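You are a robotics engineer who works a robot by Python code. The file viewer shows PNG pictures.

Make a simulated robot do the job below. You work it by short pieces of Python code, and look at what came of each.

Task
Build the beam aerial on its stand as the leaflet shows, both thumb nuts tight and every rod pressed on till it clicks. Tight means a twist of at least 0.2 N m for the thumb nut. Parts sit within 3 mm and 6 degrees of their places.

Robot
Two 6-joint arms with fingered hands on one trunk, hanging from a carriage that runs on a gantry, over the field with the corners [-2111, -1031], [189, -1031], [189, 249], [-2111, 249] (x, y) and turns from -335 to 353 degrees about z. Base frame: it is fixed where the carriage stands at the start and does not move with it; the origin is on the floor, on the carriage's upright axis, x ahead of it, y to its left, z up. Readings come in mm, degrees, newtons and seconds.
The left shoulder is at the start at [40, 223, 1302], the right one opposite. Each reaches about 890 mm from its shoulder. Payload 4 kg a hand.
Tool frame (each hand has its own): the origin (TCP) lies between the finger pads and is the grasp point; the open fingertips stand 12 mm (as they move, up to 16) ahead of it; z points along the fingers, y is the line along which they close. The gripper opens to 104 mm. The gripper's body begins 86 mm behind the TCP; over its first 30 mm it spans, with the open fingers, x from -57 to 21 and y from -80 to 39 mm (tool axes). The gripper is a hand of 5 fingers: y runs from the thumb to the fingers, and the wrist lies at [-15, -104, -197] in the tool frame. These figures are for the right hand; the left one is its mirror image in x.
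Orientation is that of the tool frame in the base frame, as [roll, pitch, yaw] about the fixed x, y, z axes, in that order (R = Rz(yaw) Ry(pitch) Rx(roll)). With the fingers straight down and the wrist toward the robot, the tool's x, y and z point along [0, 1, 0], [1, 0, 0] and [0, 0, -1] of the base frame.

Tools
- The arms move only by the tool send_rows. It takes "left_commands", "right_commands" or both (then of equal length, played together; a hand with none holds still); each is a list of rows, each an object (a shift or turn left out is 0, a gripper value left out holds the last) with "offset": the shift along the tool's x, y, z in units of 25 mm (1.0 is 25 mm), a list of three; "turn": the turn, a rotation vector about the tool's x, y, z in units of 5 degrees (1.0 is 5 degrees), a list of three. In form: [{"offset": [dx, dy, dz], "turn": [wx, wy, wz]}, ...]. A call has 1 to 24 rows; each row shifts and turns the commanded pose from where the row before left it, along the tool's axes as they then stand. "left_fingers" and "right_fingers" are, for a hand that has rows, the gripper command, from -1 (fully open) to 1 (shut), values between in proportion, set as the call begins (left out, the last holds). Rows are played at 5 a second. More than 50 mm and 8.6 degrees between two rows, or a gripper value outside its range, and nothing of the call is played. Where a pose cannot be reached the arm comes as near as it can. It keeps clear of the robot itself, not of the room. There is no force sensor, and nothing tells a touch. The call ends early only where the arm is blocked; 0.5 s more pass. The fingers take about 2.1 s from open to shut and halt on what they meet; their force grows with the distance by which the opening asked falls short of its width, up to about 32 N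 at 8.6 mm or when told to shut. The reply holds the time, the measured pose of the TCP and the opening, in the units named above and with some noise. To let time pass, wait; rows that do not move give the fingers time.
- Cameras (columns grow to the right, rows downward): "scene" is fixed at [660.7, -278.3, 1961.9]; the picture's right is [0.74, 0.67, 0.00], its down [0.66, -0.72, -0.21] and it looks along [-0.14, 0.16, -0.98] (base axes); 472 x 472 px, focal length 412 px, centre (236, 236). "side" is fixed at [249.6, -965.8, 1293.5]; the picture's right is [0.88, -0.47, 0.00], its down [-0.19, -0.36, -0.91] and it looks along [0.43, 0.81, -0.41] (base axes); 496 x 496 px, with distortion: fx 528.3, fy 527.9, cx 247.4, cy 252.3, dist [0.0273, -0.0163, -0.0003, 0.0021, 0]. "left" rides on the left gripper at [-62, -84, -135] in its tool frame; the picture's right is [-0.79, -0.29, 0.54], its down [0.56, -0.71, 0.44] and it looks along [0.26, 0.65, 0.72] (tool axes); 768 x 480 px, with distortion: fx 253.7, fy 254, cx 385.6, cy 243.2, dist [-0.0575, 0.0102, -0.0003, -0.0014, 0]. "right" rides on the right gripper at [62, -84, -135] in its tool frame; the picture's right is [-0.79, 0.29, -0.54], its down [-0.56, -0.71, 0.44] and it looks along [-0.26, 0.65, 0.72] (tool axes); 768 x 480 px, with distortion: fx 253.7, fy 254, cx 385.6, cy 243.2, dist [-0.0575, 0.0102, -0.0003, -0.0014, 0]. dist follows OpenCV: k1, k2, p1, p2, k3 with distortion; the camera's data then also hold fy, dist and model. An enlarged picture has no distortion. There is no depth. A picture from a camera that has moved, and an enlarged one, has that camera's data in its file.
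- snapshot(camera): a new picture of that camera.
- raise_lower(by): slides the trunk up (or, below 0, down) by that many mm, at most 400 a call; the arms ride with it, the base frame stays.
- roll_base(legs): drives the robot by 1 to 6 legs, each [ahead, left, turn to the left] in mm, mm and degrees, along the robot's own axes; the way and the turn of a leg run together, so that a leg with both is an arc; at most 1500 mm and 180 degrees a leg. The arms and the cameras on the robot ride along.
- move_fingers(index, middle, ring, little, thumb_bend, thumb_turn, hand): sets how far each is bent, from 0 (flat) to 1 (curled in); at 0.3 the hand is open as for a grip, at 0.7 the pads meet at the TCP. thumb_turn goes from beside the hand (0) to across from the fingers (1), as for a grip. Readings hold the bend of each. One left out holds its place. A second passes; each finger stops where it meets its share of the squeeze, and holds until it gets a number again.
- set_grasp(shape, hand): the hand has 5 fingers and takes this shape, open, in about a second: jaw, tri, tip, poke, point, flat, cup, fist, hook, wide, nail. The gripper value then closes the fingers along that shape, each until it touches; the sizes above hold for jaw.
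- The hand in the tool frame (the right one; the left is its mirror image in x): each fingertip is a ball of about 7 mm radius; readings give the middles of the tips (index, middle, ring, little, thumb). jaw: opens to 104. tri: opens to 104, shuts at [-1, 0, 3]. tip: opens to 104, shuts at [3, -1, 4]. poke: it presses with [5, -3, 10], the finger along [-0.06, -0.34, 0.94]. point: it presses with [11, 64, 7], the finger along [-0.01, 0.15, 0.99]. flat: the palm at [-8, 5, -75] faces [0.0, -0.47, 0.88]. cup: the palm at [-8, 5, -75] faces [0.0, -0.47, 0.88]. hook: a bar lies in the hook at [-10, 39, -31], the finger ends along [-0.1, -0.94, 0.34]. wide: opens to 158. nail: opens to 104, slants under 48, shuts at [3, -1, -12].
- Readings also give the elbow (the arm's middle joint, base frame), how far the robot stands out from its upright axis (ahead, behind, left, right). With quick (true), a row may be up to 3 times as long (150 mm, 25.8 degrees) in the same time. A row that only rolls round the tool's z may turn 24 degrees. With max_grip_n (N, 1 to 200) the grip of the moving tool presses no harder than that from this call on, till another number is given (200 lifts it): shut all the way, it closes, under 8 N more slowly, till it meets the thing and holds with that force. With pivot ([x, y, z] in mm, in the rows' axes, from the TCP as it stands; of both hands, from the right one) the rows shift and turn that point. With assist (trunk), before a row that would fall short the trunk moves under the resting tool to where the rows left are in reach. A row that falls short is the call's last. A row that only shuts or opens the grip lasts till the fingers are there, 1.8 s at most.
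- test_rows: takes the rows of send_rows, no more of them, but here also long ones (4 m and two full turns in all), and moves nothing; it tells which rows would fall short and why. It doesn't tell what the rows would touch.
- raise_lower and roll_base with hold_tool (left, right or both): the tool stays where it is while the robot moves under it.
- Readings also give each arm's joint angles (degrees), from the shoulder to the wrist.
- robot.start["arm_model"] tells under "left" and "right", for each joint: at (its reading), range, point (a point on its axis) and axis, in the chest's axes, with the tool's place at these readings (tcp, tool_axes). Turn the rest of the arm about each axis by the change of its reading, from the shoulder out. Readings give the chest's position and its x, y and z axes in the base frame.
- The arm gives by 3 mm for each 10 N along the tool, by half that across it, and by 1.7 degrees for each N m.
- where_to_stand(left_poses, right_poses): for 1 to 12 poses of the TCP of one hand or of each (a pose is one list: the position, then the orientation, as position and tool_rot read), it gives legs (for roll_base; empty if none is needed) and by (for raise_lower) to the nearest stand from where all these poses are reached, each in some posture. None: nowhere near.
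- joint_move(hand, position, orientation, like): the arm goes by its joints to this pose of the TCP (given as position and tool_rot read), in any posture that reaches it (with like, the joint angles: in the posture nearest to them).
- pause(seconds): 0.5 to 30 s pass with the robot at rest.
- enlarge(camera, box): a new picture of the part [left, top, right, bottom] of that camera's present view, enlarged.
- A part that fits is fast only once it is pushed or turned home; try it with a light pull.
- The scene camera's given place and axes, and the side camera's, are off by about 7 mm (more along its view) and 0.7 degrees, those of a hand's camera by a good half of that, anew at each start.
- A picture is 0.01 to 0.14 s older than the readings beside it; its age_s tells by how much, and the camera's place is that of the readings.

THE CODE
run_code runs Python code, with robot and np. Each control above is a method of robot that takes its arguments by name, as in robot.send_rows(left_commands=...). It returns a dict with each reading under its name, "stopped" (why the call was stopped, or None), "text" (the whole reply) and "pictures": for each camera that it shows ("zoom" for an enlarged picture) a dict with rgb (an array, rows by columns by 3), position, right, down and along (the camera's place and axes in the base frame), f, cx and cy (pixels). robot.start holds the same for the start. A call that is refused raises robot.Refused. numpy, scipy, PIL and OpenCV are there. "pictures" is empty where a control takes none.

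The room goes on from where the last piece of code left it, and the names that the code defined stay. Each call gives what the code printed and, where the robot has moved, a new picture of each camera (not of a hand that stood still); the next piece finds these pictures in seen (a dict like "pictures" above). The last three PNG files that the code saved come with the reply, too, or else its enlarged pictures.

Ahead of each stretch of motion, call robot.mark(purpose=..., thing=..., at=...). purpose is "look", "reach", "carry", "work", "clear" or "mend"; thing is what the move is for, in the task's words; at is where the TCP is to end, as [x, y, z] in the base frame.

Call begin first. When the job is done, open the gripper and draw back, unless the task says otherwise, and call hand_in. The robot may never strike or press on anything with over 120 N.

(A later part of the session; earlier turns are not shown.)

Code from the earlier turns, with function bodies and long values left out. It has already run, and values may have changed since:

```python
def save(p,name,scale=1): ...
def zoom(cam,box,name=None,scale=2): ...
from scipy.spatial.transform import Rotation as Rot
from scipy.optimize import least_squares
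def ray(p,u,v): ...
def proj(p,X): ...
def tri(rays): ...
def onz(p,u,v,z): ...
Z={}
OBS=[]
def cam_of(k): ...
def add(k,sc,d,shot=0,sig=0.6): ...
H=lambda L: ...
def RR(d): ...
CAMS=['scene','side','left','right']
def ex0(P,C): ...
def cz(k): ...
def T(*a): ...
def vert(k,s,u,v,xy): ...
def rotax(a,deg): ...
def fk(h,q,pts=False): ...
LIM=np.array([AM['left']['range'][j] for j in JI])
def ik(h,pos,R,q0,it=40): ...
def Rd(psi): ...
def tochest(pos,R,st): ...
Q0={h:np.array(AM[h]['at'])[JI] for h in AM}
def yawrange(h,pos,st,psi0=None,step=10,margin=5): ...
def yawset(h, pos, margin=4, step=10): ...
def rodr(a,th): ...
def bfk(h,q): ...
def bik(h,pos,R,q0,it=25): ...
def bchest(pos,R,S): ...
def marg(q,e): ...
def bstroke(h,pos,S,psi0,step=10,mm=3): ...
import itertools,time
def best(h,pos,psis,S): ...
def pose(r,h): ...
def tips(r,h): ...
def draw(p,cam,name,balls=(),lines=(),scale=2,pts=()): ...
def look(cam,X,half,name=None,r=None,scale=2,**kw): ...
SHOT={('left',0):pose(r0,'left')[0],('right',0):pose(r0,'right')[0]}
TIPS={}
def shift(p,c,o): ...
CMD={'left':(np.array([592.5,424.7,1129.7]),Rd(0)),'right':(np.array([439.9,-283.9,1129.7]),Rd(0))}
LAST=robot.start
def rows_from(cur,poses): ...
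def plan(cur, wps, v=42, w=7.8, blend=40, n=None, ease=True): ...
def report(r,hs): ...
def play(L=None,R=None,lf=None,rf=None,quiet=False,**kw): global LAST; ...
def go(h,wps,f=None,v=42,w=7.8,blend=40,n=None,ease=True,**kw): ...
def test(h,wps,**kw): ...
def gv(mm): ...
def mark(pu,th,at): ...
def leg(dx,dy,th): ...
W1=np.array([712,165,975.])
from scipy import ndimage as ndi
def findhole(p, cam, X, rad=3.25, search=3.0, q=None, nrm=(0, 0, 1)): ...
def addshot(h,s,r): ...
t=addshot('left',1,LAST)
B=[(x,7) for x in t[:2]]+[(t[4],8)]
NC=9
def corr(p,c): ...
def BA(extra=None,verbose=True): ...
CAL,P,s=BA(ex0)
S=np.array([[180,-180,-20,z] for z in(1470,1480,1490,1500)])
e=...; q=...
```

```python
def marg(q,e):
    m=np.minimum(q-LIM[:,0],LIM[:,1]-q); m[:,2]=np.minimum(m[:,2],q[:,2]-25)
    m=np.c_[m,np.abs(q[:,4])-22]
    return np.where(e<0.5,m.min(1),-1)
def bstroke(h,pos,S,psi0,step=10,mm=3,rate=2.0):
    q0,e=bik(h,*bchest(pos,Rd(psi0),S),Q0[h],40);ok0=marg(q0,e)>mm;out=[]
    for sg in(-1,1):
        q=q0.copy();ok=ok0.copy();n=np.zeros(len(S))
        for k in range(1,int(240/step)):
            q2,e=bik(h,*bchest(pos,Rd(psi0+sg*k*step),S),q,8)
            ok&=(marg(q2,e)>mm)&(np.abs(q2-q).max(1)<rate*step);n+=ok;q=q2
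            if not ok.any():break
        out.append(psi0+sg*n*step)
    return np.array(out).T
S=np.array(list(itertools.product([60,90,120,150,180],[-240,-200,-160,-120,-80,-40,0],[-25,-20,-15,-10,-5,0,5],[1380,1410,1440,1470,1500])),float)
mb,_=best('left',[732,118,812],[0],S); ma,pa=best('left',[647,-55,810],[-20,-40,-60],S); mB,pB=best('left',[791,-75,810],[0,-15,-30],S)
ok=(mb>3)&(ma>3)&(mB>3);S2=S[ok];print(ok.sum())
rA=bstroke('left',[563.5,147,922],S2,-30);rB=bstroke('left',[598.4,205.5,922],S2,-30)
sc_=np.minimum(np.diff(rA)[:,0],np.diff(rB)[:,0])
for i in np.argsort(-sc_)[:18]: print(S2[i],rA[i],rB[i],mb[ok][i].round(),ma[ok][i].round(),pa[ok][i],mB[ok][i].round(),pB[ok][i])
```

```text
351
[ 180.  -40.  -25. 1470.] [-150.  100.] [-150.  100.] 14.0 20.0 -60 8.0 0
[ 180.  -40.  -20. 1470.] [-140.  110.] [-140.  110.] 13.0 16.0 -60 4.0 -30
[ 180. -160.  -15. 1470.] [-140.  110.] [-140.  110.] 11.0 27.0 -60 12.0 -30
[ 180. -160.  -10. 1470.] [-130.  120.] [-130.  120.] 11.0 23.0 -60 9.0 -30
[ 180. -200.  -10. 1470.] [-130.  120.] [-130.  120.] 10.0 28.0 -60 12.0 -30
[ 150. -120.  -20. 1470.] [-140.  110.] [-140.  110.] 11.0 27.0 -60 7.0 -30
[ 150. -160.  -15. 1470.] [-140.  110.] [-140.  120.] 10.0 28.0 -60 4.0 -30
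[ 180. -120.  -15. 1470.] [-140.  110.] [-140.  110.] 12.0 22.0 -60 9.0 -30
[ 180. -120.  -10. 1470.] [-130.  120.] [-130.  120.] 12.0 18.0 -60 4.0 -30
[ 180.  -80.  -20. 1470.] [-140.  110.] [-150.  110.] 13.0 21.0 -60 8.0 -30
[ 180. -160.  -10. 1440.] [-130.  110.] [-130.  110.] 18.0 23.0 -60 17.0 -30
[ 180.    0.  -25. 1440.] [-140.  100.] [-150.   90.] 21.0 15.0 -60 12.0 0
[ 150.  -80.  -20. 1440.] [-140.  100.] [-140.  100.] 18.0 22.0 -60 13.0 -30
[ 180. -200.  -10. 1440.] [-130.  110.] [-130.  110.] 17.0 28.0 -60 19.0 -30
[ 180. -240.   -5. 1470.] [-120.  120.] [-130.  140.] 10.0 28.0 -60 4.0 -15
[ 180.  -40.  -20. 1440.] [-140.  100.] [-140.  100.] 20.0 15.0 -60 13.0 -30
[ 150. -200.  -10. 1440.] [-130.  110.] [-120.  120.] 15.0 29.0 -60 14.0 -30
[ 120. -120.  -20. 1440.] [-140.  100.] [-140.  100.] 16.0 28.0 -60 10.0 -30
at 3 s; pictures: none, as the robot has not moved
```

```python
mark('reach','boom',[732,118,815])
r=robot.raise_lower(by=148,hold_tool='left');print(r['stopped'],r['left_position'],r['chest position'])
r=robot.roll_base(legs=[leg(180,-150,-12)],hold_tool='left');LAST=r;print(r['text'])
```

```text
None [711.8, 163.7, 974.8] [-0.5, 0.5, 1449.3]
clock: 11.3
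left_position: [713.0, 163.5, 975.6]
left_tool_rot: [179.8, -0.1, 89.7]
left_finger_gap: 40.9
left_shape: tri
left_bend: [0.54, 0.54, 0.95, 0.96, 0.54, 1.0]
left_fingertips: [[-8.3, 27.8, 4.1], [9.9, 28.5, 4.1], [25.8, -7.0, -54.8], [42.8, -9.8, -61.4], [0.5, -28.7, 2.7]]
left_joint angles: [-6.6, 26.7, 0.0, 106.6, 14.0, -63.2, 21.5]
left_elbow: [294.5, 213.0, 1141.7]
right_position: [550.8, -519.5, 1277.7]
right_tool_rot: [179.9, 0.0, 77.9]
right_finger_gap: 103.5
right_shape: jaw
right_bend: [0.3, 0.3, 0.3, 0.3, 0.3, 0.98]
right_fingertips: [[10.9, 57.7, 3.4], [-9.9, 58.4, 4.3], [-31.5, 59.0, 0.1], [-54.4, 54.0, -18.5], [-0.4, -59.0, 1.5]]
right_joint angles: [30.9, 46.1, 0.0, 127.0, -130.7, 109.3, -152.7]
right_elbow: [263.7, -647.5, 1262.4]
trunk travel left (down, up): [-622.0, 178.0]
robot x, y, heading: [179.2, -152.6, -11.9]
stands out: [517.0, 94.0, 484.0, 551.0]
chest position: [180.2, -150.0, 1449.2]
chest axes: [[0.9779, -0.2093, -0.0001], [0.2093, 0.9779, 0.0], [0.0001, -0.0001, 1.0]]
at 11 s; pictures: scene, right, side
```

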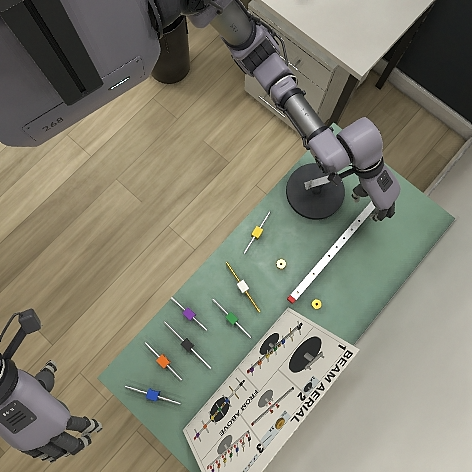

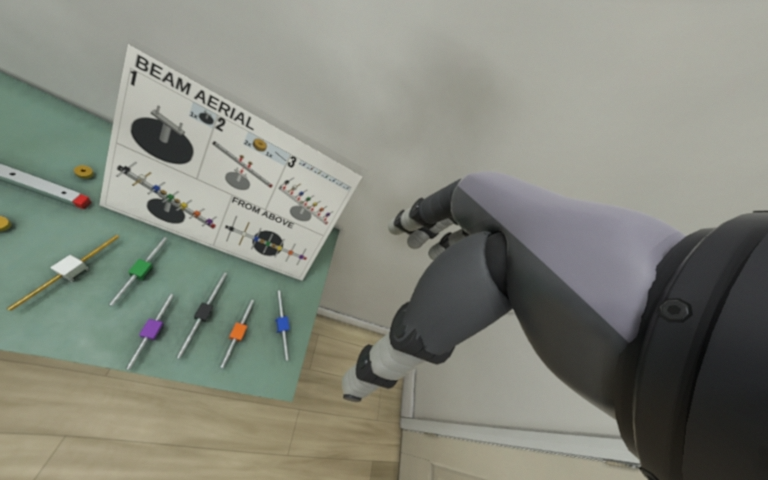

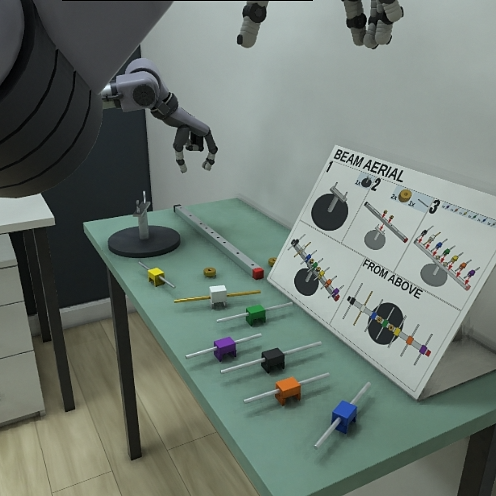

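```python
CMD['left']=pose(LAST,'left');CMD['right']=pose(LAST,'right')
G=np.array([731.9,117.3,815.5])
mark('reach','boom',G)
r=go('left',[(G+[0,0,60],Rd(0)),(G,Rd(0))],v=[35,20])
t=addshot('left',2,r);print(t);B=[(x,7) for x in t[:2]]+[(t[4],8)]
Z['L2a']=zoom('left',[330,200,630,390]);Z['L2b']=zoom('left',[540,100,768,290])
for k in['L2a','L2b']:
    for n in [f'h{i}' for i in range(4,9)]+['nA','nB']:
        u,v=proj(cz(k),P[n])
        if 30<u<738 and 30<v<450:
            uv,d,sc=findhole(Z[k],'left',P[n],3.25 if n[0]=='h' else 3.8);print(k,n,uv,d,round(sc,1),onz(cz(k),*uv,P[n][2])-P[n])
draw(Z['L2a'],'left','a.png',balls=B,pts=[P[f'h{i}'] for i in range(9)],scale=1.5)
Z['S_f3']=look('side',t[[0,1,4]].mean(0),42,'b.png',balls=B)
Z['C_f3']=look('scene',t[[0,1,4]].mean(0),39,'c.png',balls=B)
```

```text
left pos [733.4 116.8 814.8] err [ 1.5 -0.5 -0.7] rerr [-0.1 -0.   0.1] gap 40.9 q [  3.  10.  71.   2. -38.  14.]
stopped None t 13.3 chest [180.3, -150.1, 1449.2]
[[761.21 108.54 810.71]
 [761.88 126.74 810.68]
 [726.35 142.68 869.55]
 [723.53 159.69 876.13]
 [704.7  117.25 812.1 ]]
L2a h4 [120.5  233.79] [0.2  0.45] 8.6 [-0.15 -0.01  0.  ]
L2a h5 [232.45 161.42] [0.73 0.42] 8.6 [-0.21 -0.11  0.  ]
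L2a h6 [358.63  79.72] [1.13 0.  ] 13.2 [-0.16 -0.19  0.  ]
L2b h7 [298.27 138.67] [ 3.32 -1.28] 12.6 [-0.17 -0.51  0.  ]
at 13 s; pictures: scene, left, side, a.png, b.png, c.png
```

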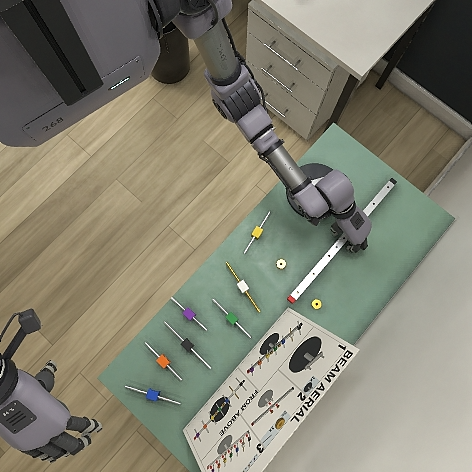

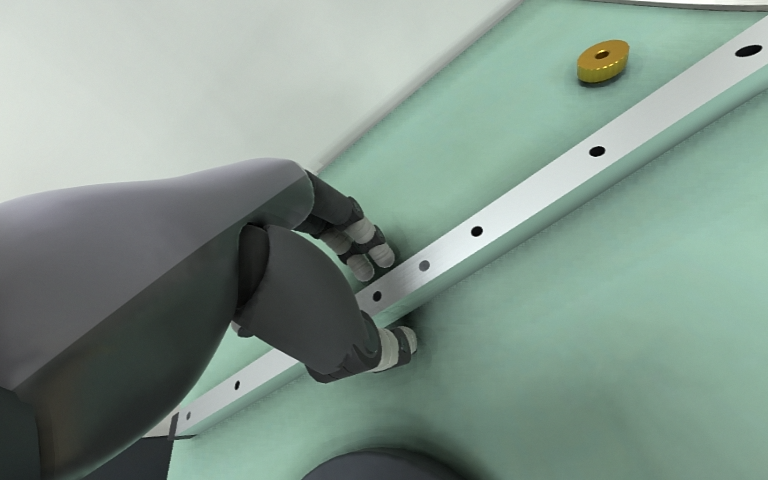

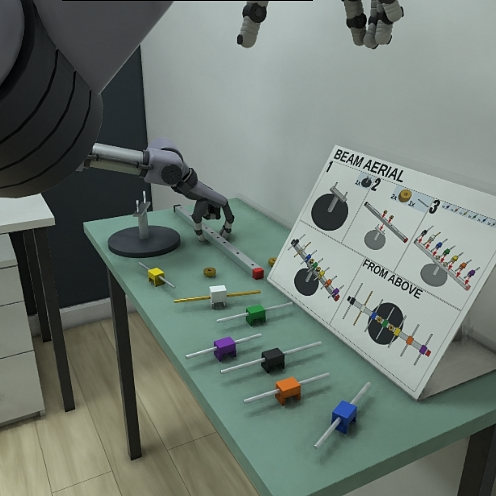

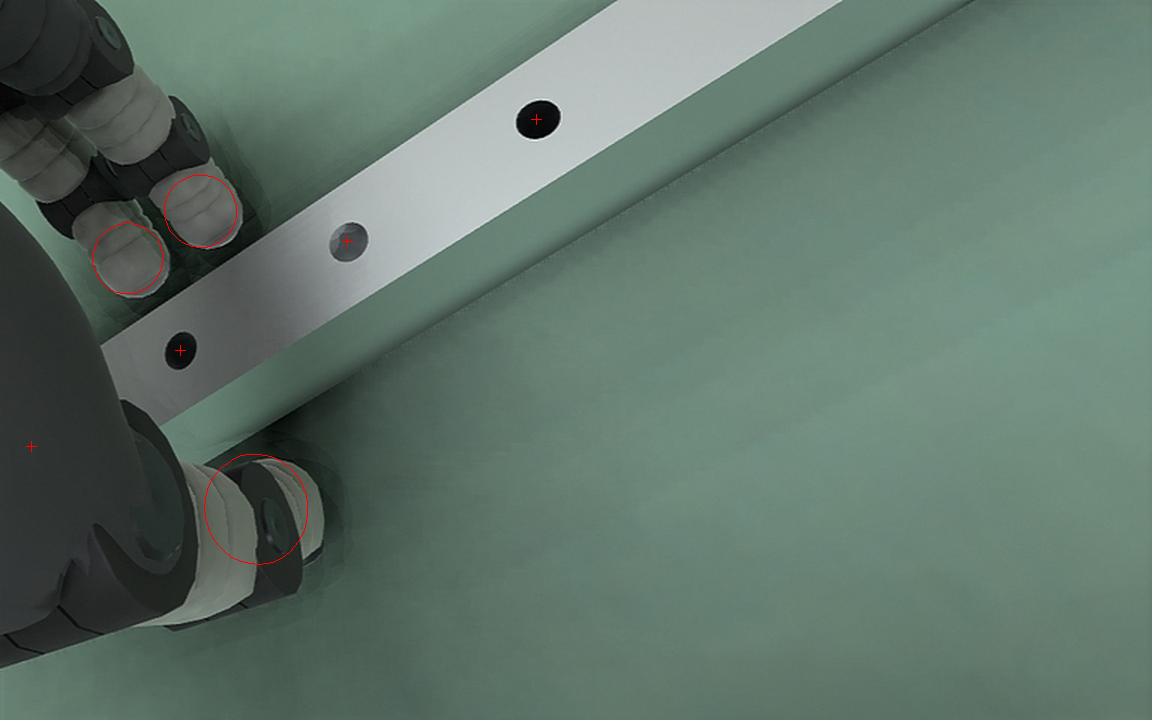

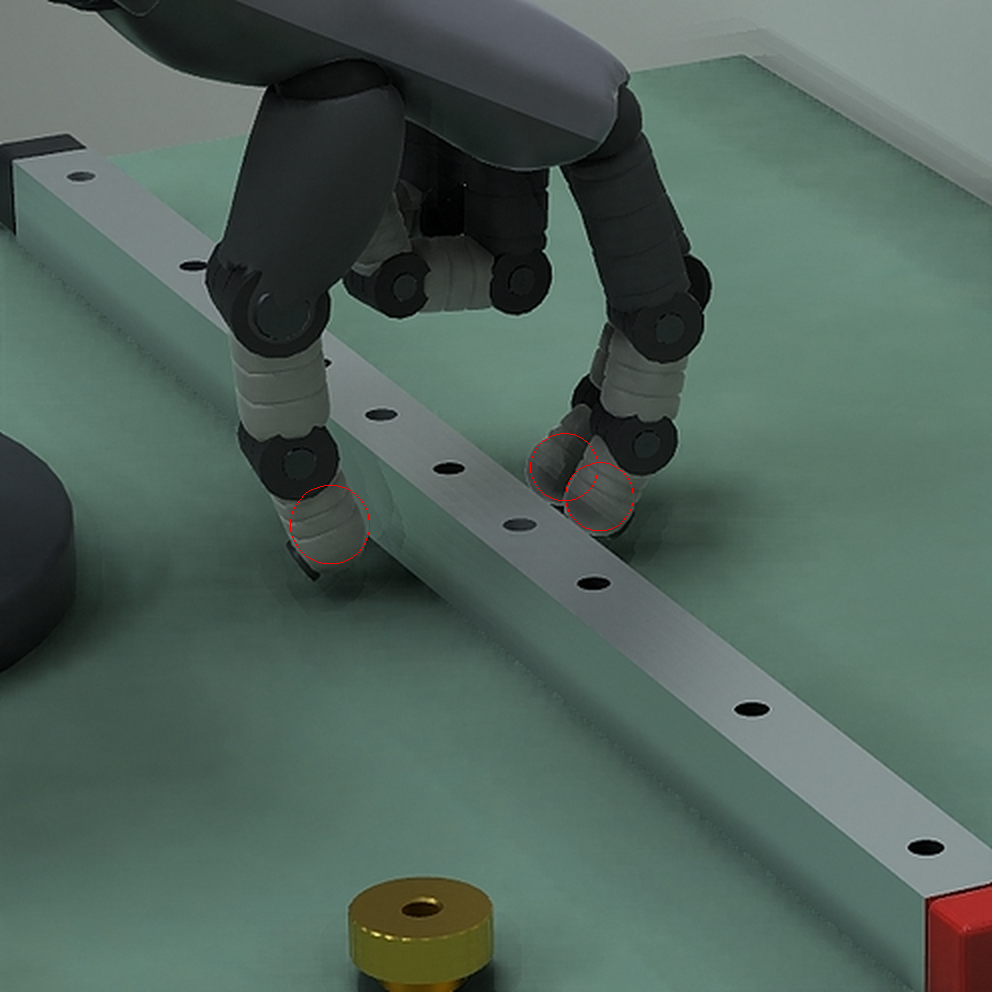

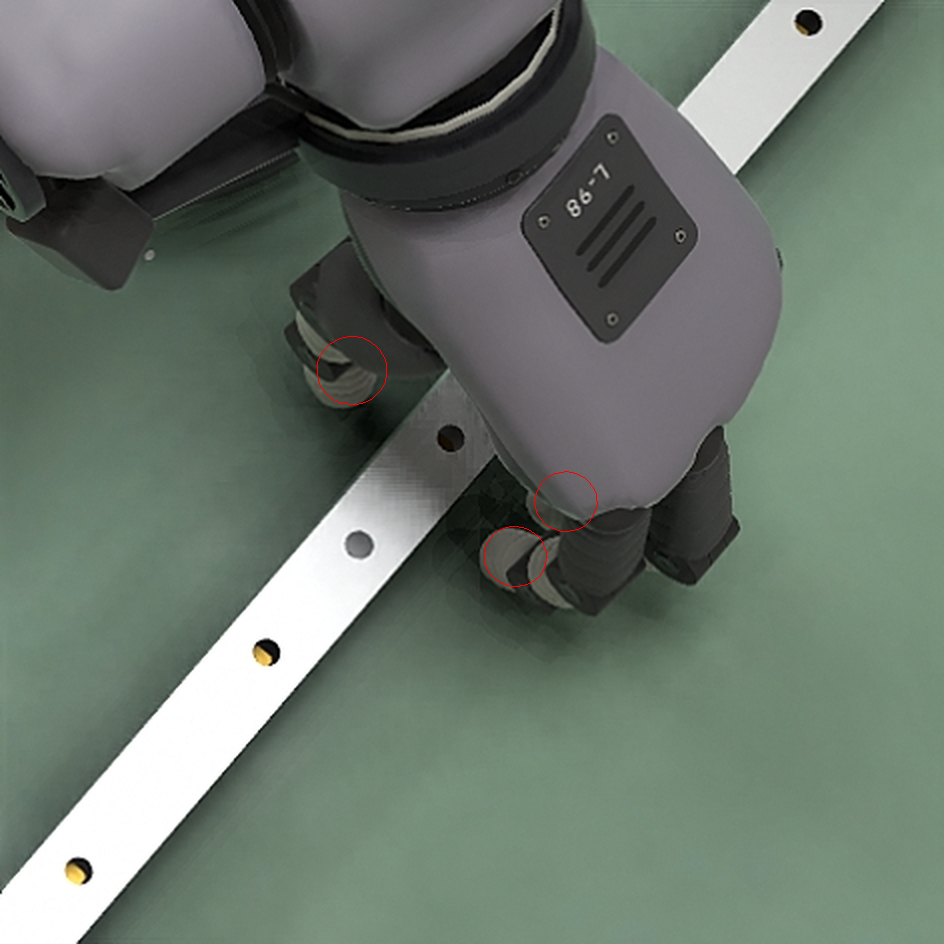

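```python
G2=G+[-1.3,0.2,0]
r=play(L=[(G2,Rd(0))]*6,lf=1.0)
print(r['left_fingertips'],r['left_bend'])
SB=np.array([204.3,136.2,68.1,34.05,0,-34.05,-68.1,-136.2,-204.3])  # holes along the boom, + toward the black end
def boomX(x):
    # x: centre of top face (3), heading, pitch, roll (deg)
    R=Rot.from_euler('ZYX',x[3:6],degrees=True).as_matrix();return x[:3]+SB[:,None]*R[:,0],R
def measure_holes(x0,views,verbose=True,thr=6.5,search=3):
    X,R=boomX(x0);ob=[]
    for cam,idx,half in views:
        p=look(cam,X[idx].mean(0),half);q=corr(p,CAL[cam]);Hh,W=p['rgb'].shape[:2]
        for i in idx:
            u,v=proj(q,X[i])
            if 10<u<W-10 and 10<v<Hh-10:
                uv,d,sc=findhole(p,cam,X[i],search=search)
                if verbose: print(cam,i,d.round(1),round(sc,1),onz(q,*uv,X[i][2])-X[i])
                if sc>thr: ob.append((q,i,uv,cam))
    return ob
def fitboom(x0,ob):
    def f(x):
        X,_=boomX(np.r_[x,x0[5]]);return np.concatenate([(proj(q,X[i])-uv)*np.linalg.norm(X[i]-q['position'])/q['f'] for q,i,uv,c in ob])
    s=least_squares(f,x0[:5],loss='soft_l1',f_scale=0.3);print('boom',s.x,'res mm',np.abs(s.fun).max().round(2));return np.r_[s.x,x0[5]]
x0=np.r_[P['h4'],90,0,0]
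ob=measure_holes(x0,[('left',[4,5,6],110),('scene',[4,5,6,7,8],50),('scene',[0,1],39),('side',[4,5,6,7,8],45),('side',[0],42)])
xb=fitboom(x0,ob)
```

```text
left pos [731.  116.2 814.3] err [ 0.4 -1.3 -1.2] rerr [-0.1 -0.   0.1] gap 13.6 q [  3.  10.  71.   2. -38.  14.]
stopped None t 14.9 chest [180.3, -150.2, 1449.2]
[[-6.2, 13.9, 4.1], [9.9, 13.9, 3.7], [26.1, -7.7, -59.1], [42.4, -9.9, -65.4], [-0.3, -14.6, 1.8]] [0.65, 0.65, 0.97, 0.98, 0.64, 1.0]
left 4 [7.2 5.5] 8.3 [-1.79 -1.02  0.  ]
left 5 [9.2 5.5] 8.5 [-1.9  -0.97  0.  ]
left 6 [11.7  5.3] 13.0 [-2.01 -0.9   0.  ]
scene 4 [-0.2 -0.6] 7.3 [-0.35  0.21  0.  ]
scene 5 [-0.3 -0.6] 10.5 [-0.4   0.17  0.  ]
scene 6 [-0.5 -0.7] 12.4 [-0.51  0.14  0.  ]
scene 7 [-0.7 -1. ] 11.6 [-0.65  0.19  0.  ]
scene 8 [-0.9 -1.1] 11.3 [-0.78  0.13  0.  ]
scene 0 [ 0.2 -0.3] 9.8 [0.01 0.18 0.  ]
scene 1 [ 0.1 -0.3] 11.7 [-0.08  0.16  0.  ]
side 4 [-1.3 -0. ] 8.6 [-0.51  0.3  -0.  ]
side 5 [-1.5  0.1] 6.4 [-0.64  0.15  0.  ]
side 6 [-1.6  0.1] 8.1 [-0.62  0.25  0.  ]
side 7 [-1.7  0.3] 9.9 [-0.71  0.06  0.  ]
side 8 [-2.   0.4] 10.1 [-0.86  0.02  0.  ]
side 0 [-1.1 -0.4] 7.2 [-0.24  0.82  0.  ]
boom [731.24 117.87 819.19  89.91  -0.04] res mm 1.74
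at 15 s; pictures: scene, left, side, 080_zoom.png, 082_zoom.png, 084_zoom.png
```

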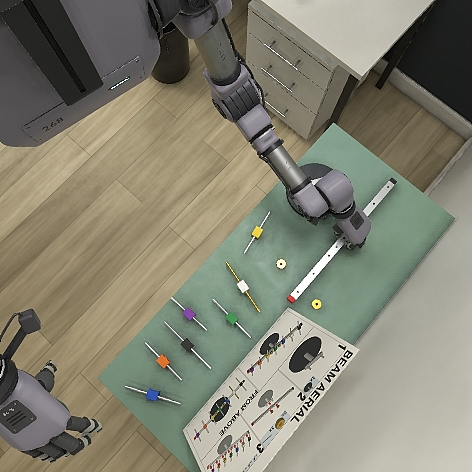

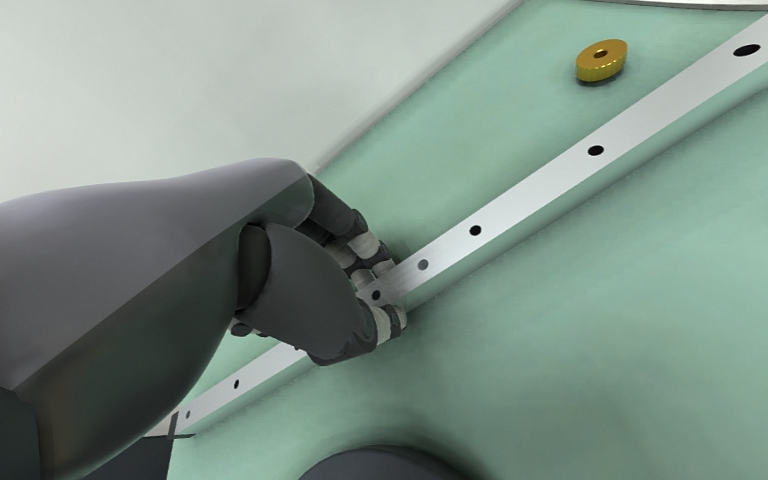

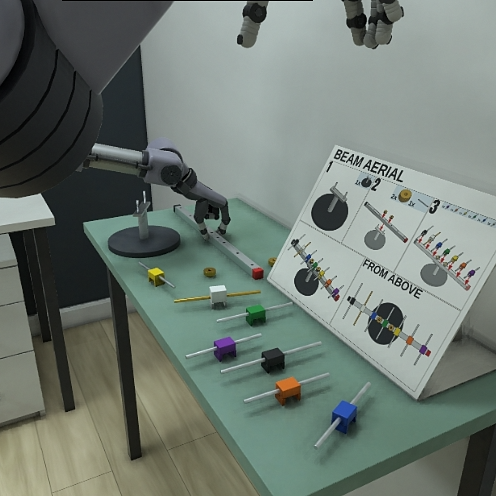

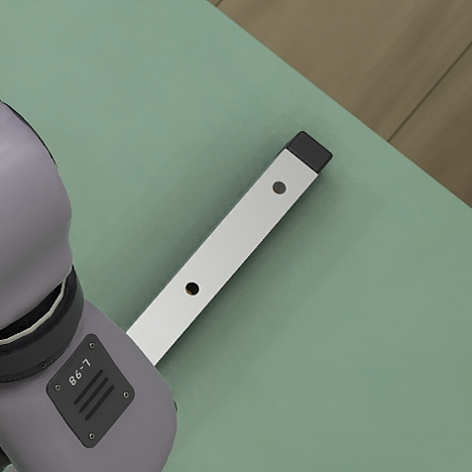

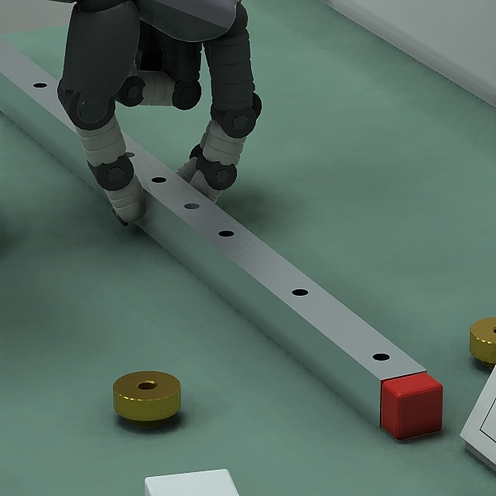

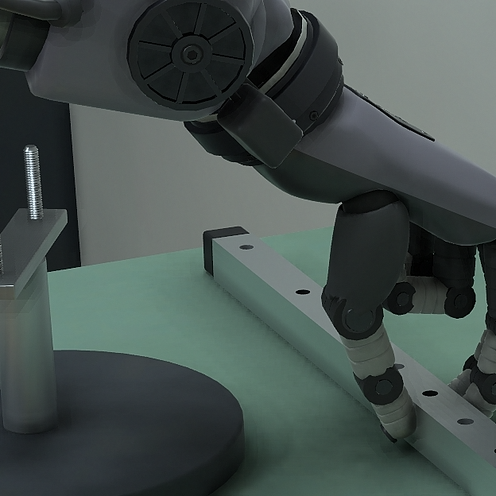

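```python
SC=(P['sA']+P['sB'])/2;d=P['sB']-P['sA'];HD=np.degrees(np.arctan2(d[1],d[0]));print(SC,HD)
def retarget(h,Xnow,Rnow,Xto,Rto):
    p,R=CMD[h];D=Rto@Rnow.T;return Xto+D@(p-Xnow),D@R
Rz=lambda a:rotax([0,0,1],a)
tp,tR=retarget('left',xb[:3],Rz(xb[3]),SC+[0,0,28],Rz(HD));print(tp)
mark('carry','boom',tp-[0,0,33])
p0=CMD['left'][0]
r=go('left',[(p0+[0,0,75],Rd(0)),(np.r_[p0[:2]*0.8+tp[:2]*0.2,tp[2]+12],Rd(-6)),(tp+[0,0,12],tR),(tp,tR)],v=[25,30,30,12],w=5,blend=35)
x0=np.r_[SC+[0,0,28],HD,0,0]
ob=measure_holes(x0,[('left',[4,5,6],110),('scene',[4,5,6,7,8],55),('scene',[0,1],39),('side',[4,5,6,7,8],60),('side',[0,1],42)],search=5)
look('left',SC,130,'a.png',pts=list(boomX(x0)[0])+[P['sA'],P['sB']]);look('side',SC,42,'b.png',pts=list(boomX(x0)[0])+[P['sA'],P['sB']])
```

```text
[580.93 176.19 919.51] 59.20029167663006
[580.2  176.2  943.82]
left pos [579.7 175.6 941.7] err [-0.5  -0.6  -2.12] rerr [-0.   -0.    0.01] gap 10.9 q [-36.  48. 117.  36. -37.   3.]
stopped None t 18.0 chest [180.3, -150.1, 1449.2]
left 4 [ 2.  15.8] 9.9 [-2.25  2.02  0.  ]
left 5 [ 3.5 13.8] 10.9 [-1.98  1.82  0.  ]
left 6 [ 1.4 13.9] 13.9 [-1.39  2.13  0.  ]
scene 4 [ 0.  -0.6] 7.2 [-0.24  0.33  0.  ]
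scene 5 [0.8 1.4] 13.2 [ 0.91 -0.38  0.  ]
scene 6 [1.2 3.5] 12.2 [ 1.96 -1.21  0.  ]
scene 7 [2.2 7.6] 11.7 [ 4.11 -2.74  0.  ]
scene 8 [2.2 7.7] 4.7 [ 4.12 -2.72  0.  ]
scene 0 [ 1.6 10.5] 2.5 [ 3.47 -3.48  0.  ]
scene 1 [ -0.4 -13. ] 12.3 [-3.81  4.66  0.  ]
side 4 [-0.8  1.5] 7.3 [-1.29 -2.66  0.  ]
side 5 [1.2 3.5] 6.2 [-1.33 -6.44  0.  ]
side 6 [3.6 5.5] 8.2 [-1.08 -9.99  0.  ]
side 7 [8.6 9.6] 8.5 [ -0.44 -16.37   0.  ]
side 8 [-7.8  5.5] 2.9 [-5.22 -5.78  0.  ]
side 0 [2.8 9.7] 2.9 [ -4.62 -16.98   0.  ]
side 1 [-7.  10.7] 1.7 [ -8.25 -15.26   0.  ]
at 18 s; pictures: scene, left, side, a.png, b.png
```

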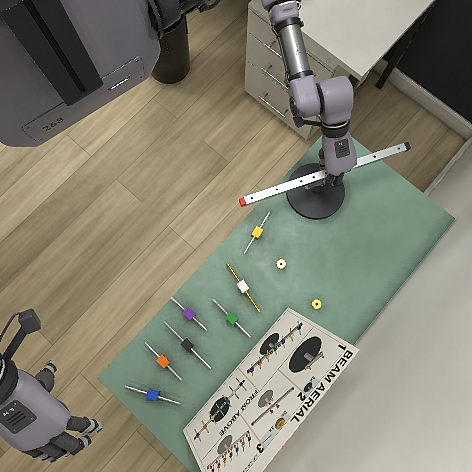

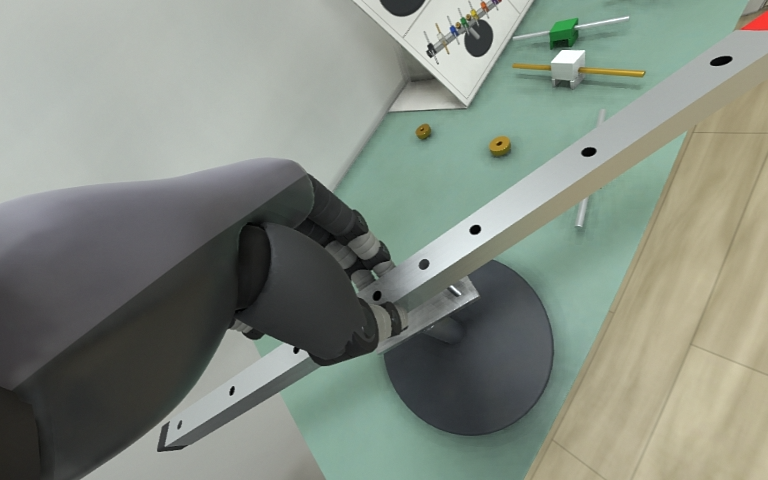

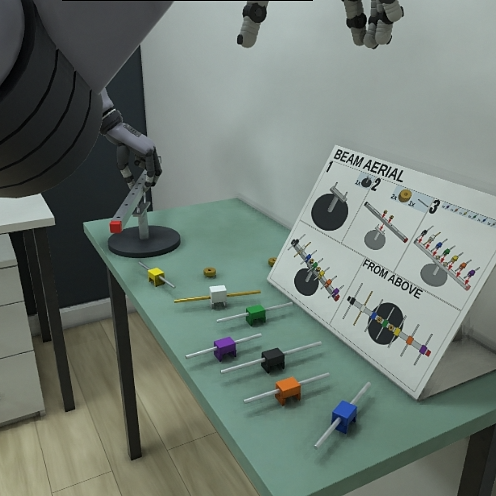

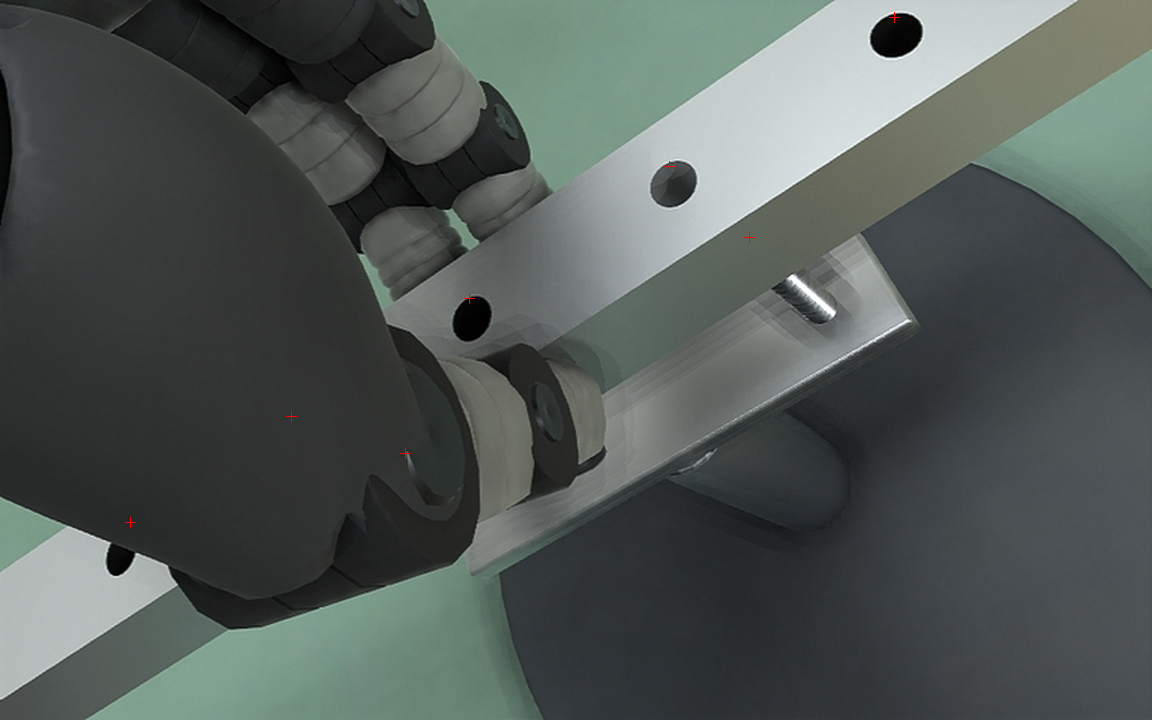

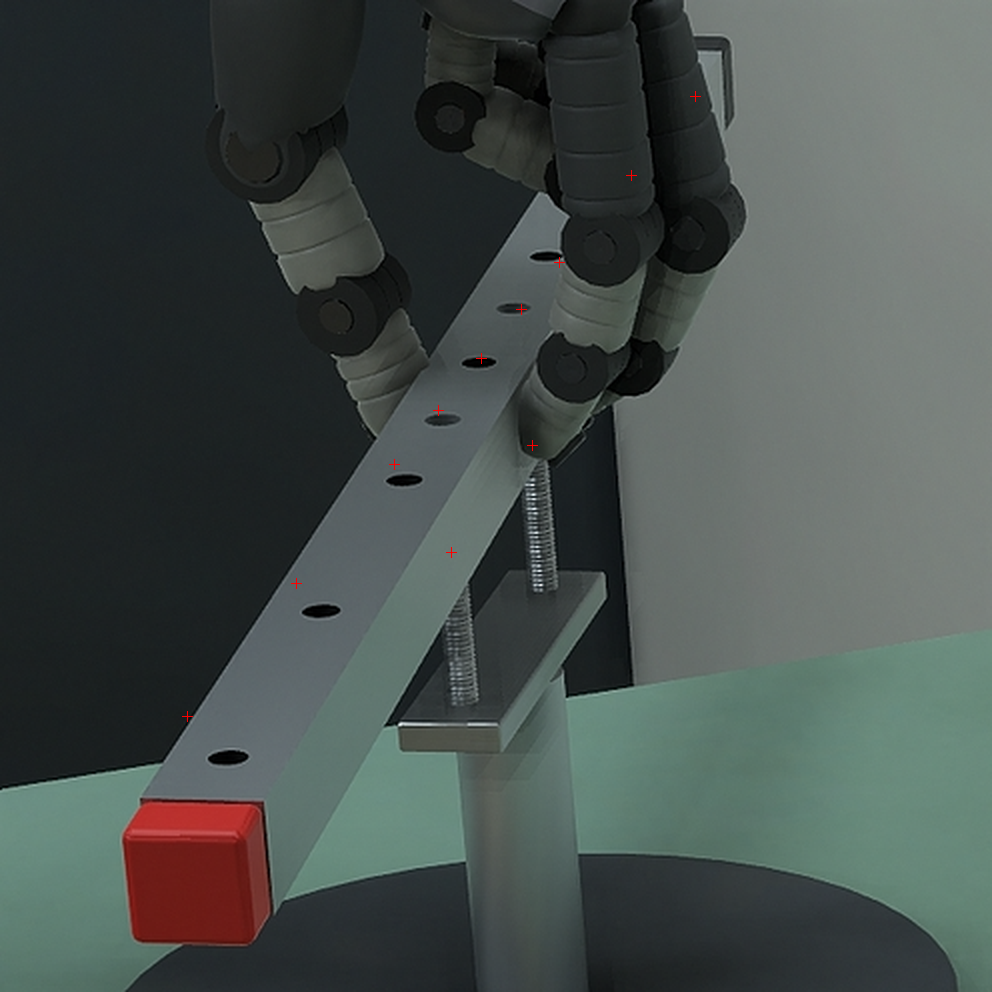

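```python
print(r['left_fingertips'],r['left_bend'])
keep=[o for o in ob if (o[3]=='scene' and o[1] in(5,6,7,1)) or (o[3]=='side' and o[1] in (4,5,6,7))]
xb=fitboom(x0,keep)
VW=[('scene',[5,6,7,8],50),('scene',[0,1],39),('side',[2,3,4,5,6,7,8],42)]
ob=measure_holes(xb,VW,search=2);xb=fitboom(xb,ob)
obl=measure_holes(xb,[('left',[4,5,6,7],170)],search=3)
def boom_edges(x):
    X,R=boomX(x);c=x[:3];L=[]
    for sy in(-10,10):
        for sz in(0,-20): L.append([c+R@[-221,sy,sz],c+R@[221,sy,sz]])
    L.append([c+R@[-221,sy,sz] for sy,sz in[(-10,0),(10,0),(10,-20),(-10,-20),(-10,0)]])
    return L
X,R=boomX(xb)
look('side',X[8]*0.6+X[4]*0.4-[0,0,20],42,'a.png',pts=list(X),lines=boom_edges(xb))
look('scene',X[6],55,'b.png',pts=list(X),lines=boom_edges(xb))
```

```text
[[-6.2, 13.9, 4.1], [9.7, 12.4, 3.3], [27.3, -4.1, -65.3], [42.6, -6.3, -70.3], [-1.7, -14.9, 2.5]] [0.65, 0.66, 1.0, 1.0, 0.64, 1.0]
boom [580.75 177.2  946.37  60.93  -1.72] res mm 0.12
scene 5 [-0.1 -0.1] 13.2 [-0.08  0.02  0.  ]
scene 6 [-0.2 -0.1] 12.6 [-0.1  -0.01  0.  ]
scene 7 [-0.3 -0.1] 11.8 [-0.16 -0.05  0.  ]
scene 8 [-0.  -0.2] 11.5 [-0.08  0.07  0.  ]
scene 0 [-0.  -0.3] 10.6 [-0.09  0.09  0.  ]
scene 1 [-0.  -0.3] 12.3 [-0.08  0.1   0.  ]
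side 2 [-0.8 -0.2] 7.5 [-0.21  0.42  0.  ]
side 3 [-0.4 -0.2] 5.6 [-0.05  0.33  0.  ]
side 4 [-0.2 -0.1] 7.3 [-0.06  0.13  0.  ]
side 5 [-0.1 -0. ] 5.9 [-0.01  0.07  0.  ]
side 6 [-0.1 -0. ] 8.0 [-0.02  0.04  0.  ]
side 7 [0.2 0.1] 8.3 [ 0.04 -0.17  0.  ]
side 8 [0.6 0.3] 8.9 [ 0.11 -0.37  0.  ]
boom [580.67 177.21 946.41  60.96  -1.75] res mm 0.22
left 4 [0.4 5.2] 9.4 [-1.1   1.13  0.  ]
left 5 [1.6 5. ] 11.3 [-1.25  1.04  0.  ]
left 6 [2.8 4.4] 14.1 [-1.3   0.93  0.  ]
left 7 [6.3 3.1] 12.3 [-1.46  0.79  0.  ]
at 18 s; pictures: a.png, b.png
```

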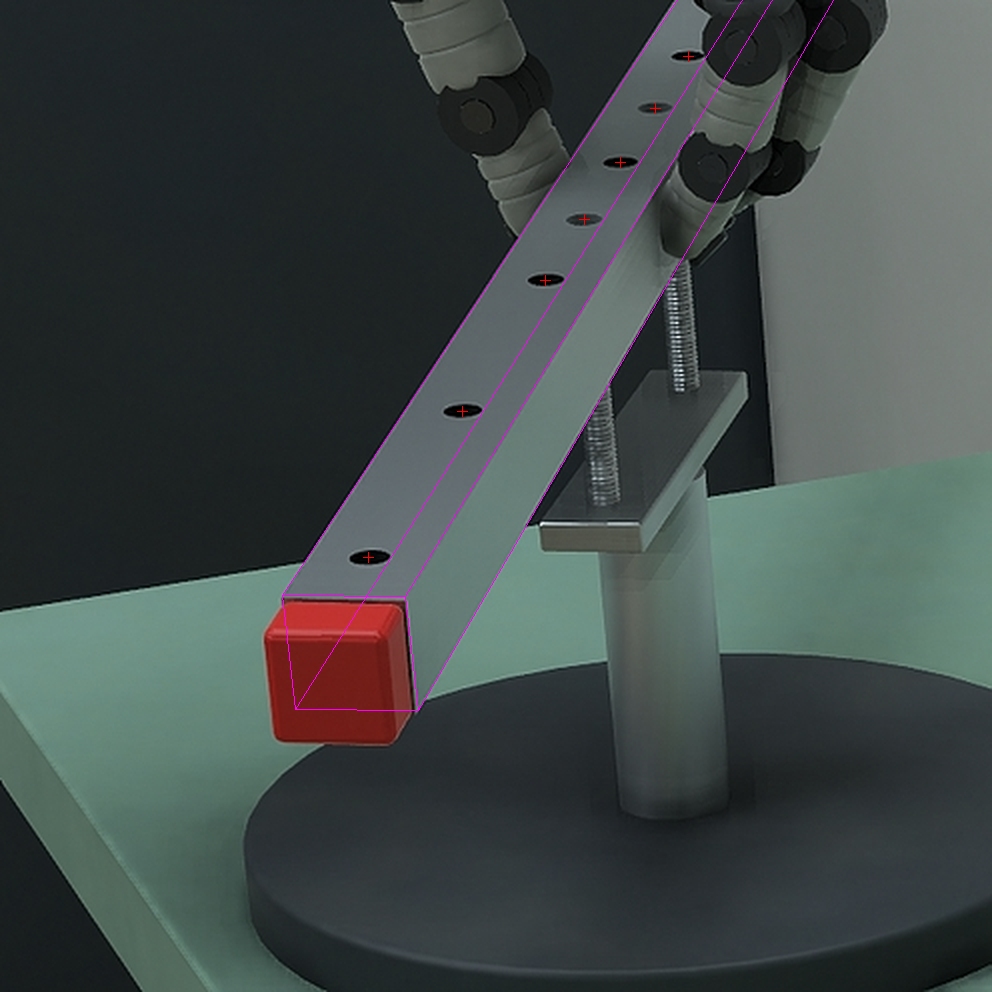

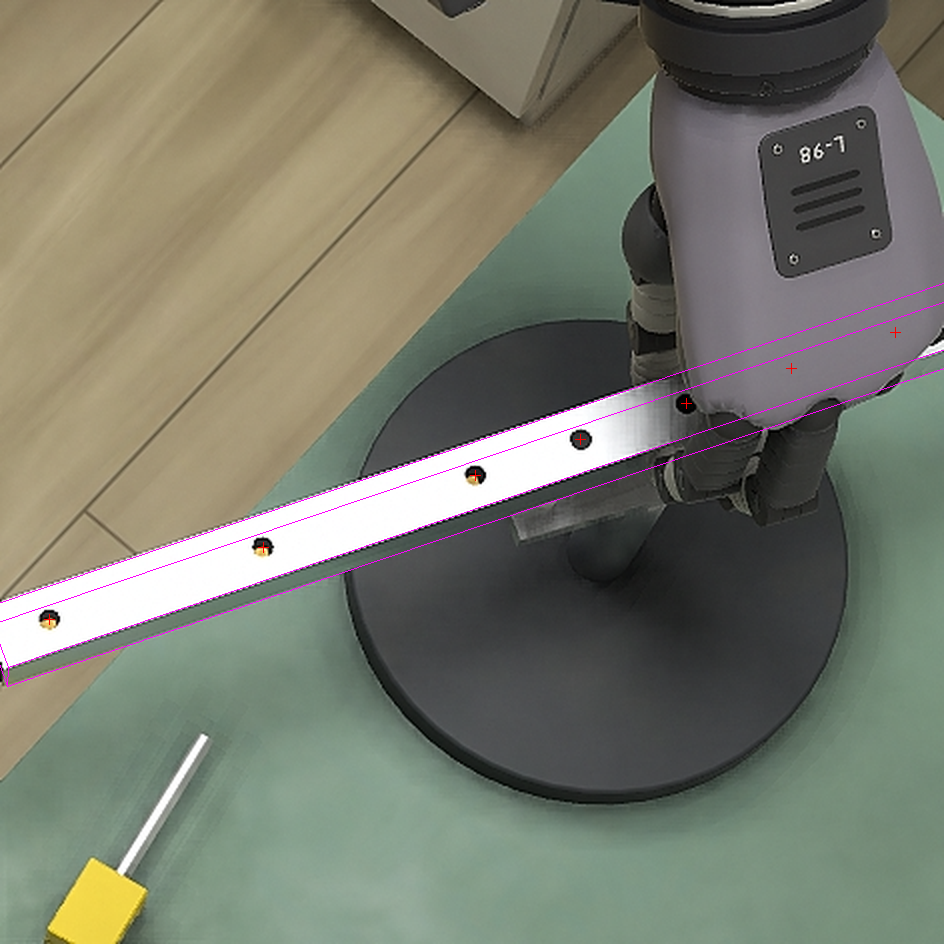

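```python
X,R=boomX(xb)
tp,tR=retarget('left',xb[:3],R,SC+[0,0,22],Rz(HD))
r=go('left',[(tp,tR)],n=3)
x0=np.r_[SC+[0,0,22],HD,0,0]
ob=measure_holes(x0,VW,search=3,verbose=False);xb=fitboom(x0,ob);print(len(ob),xb[:3]-SC,xb[3]-HD)
print(r['left_fingertips'])
X,R=boomX(xb)
look('side',X[8]*0.6+X[4]*0.4-[0,0,20],42,'a.png',pts=list(X),lines=boom_edges(xb));
```

```text
left pos [579.8 174.9 937.4] err [-0.59 -0.24 -1.56] rerr [-0.1   0.12  0.17] gap 10.9 q [-35.  49. 116.  42. -37.  -1.]
stopped None t 19.1 chest [180.2, -150.1, 1449.2]
boom [580.86 176.18 941.75  59.41   0.24] res mm 0.14
10 [-0.07 -0.02 22.24] 0.20479061714044633
[[-6.2, 13.9, 4.1], [9.7, 12.4, 3.3], [27.3, -4.1, -65.3], [42.6, -6.3, -70.3], [-1.7, -14.9, 2.5]]
at 19 s; pictures: scene, left, side, a.png
```

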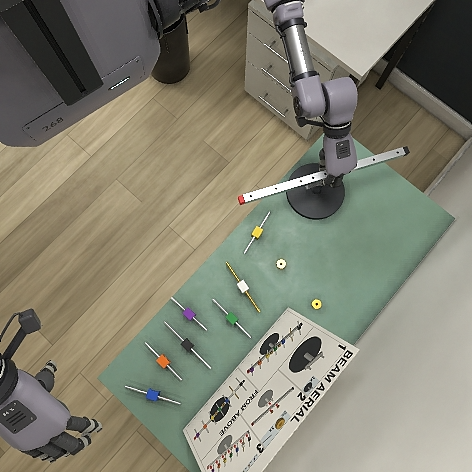

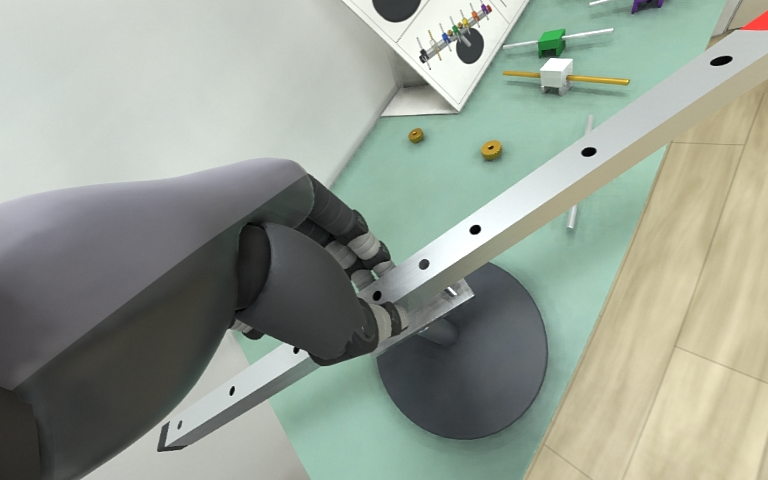

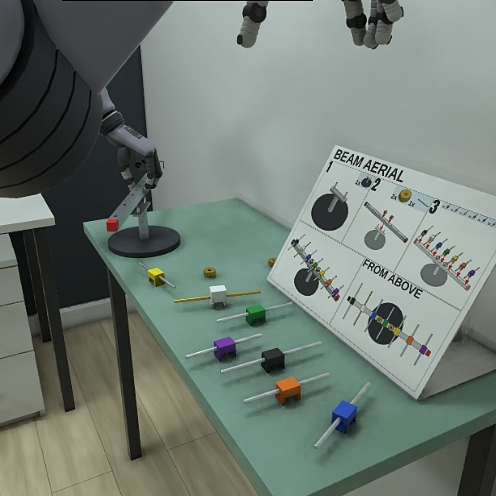

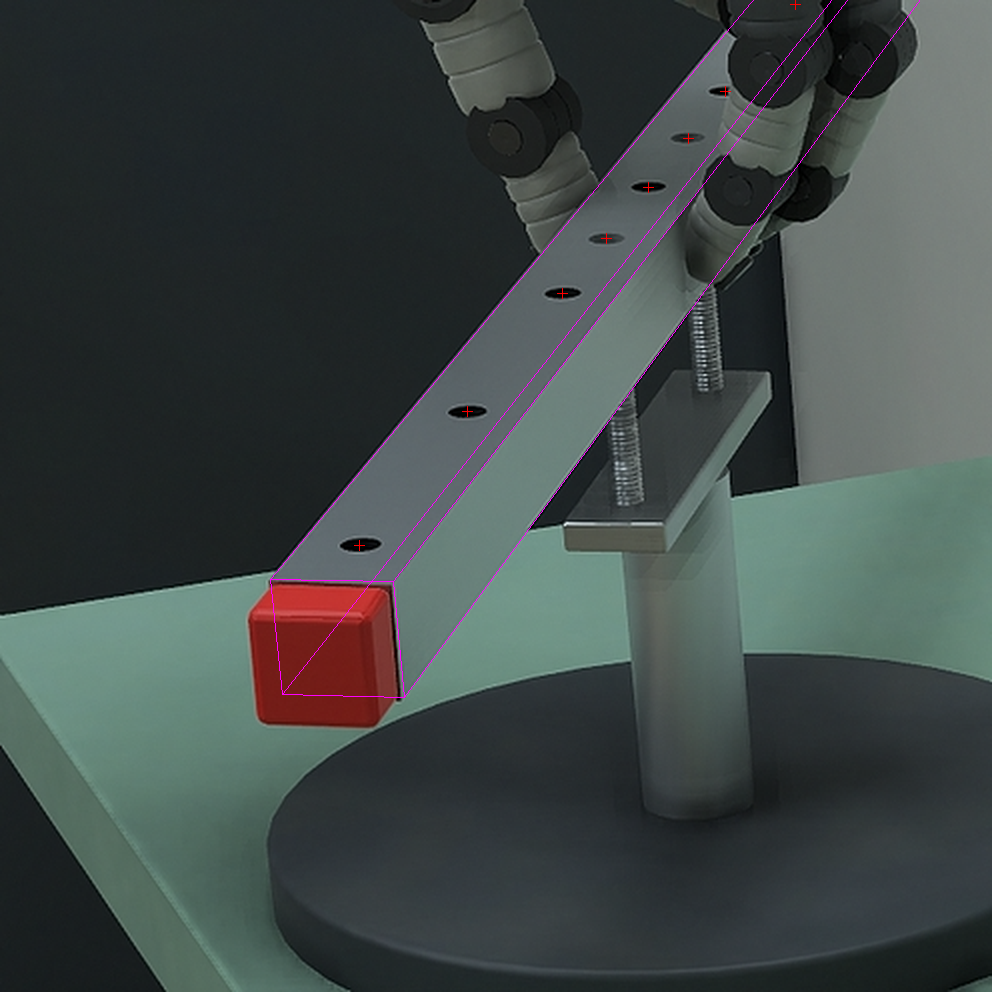

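```python
X,R=boomX(xb)
tp,tR=retarget('left',xb[:3],R,SC+[0,0,14],Rz(HD))
r=go('left',[(tp,tR)],n=4)
x0=np.r_[SC+[0,0,14],HD,0,0]
ob=measure_holes(x0,VW,search=5,verbose=False);xb=fitboom(x0,ob);print(len(ob),xb[:3]-SC,xb[3]-HD)
X,R=boomX(xb)
look('side',X[8]*0.6+X[4]*0.4-[0,0,20],42,'a.png',pts=list(X),lines=boom_edges(xb));
```

```text
left pos [581.  174.6 930.6] err [ 0.54 -0.57 -0.12] rerr [ 0.11 -0.02 -0.23] gap 10.9 q [-34.  47. 115.  43. -37.  -4.]
stopped None t 20.1 chest [180.3, -150.1, 1449.2]
boom [581.18 175.31 934.52  58.87  -0.17] res mm 0.1
10 [ 0.25 -0.88 15.01] -0.3273022276363875
at 20 s; pictures: scene, left, side, a.png
```

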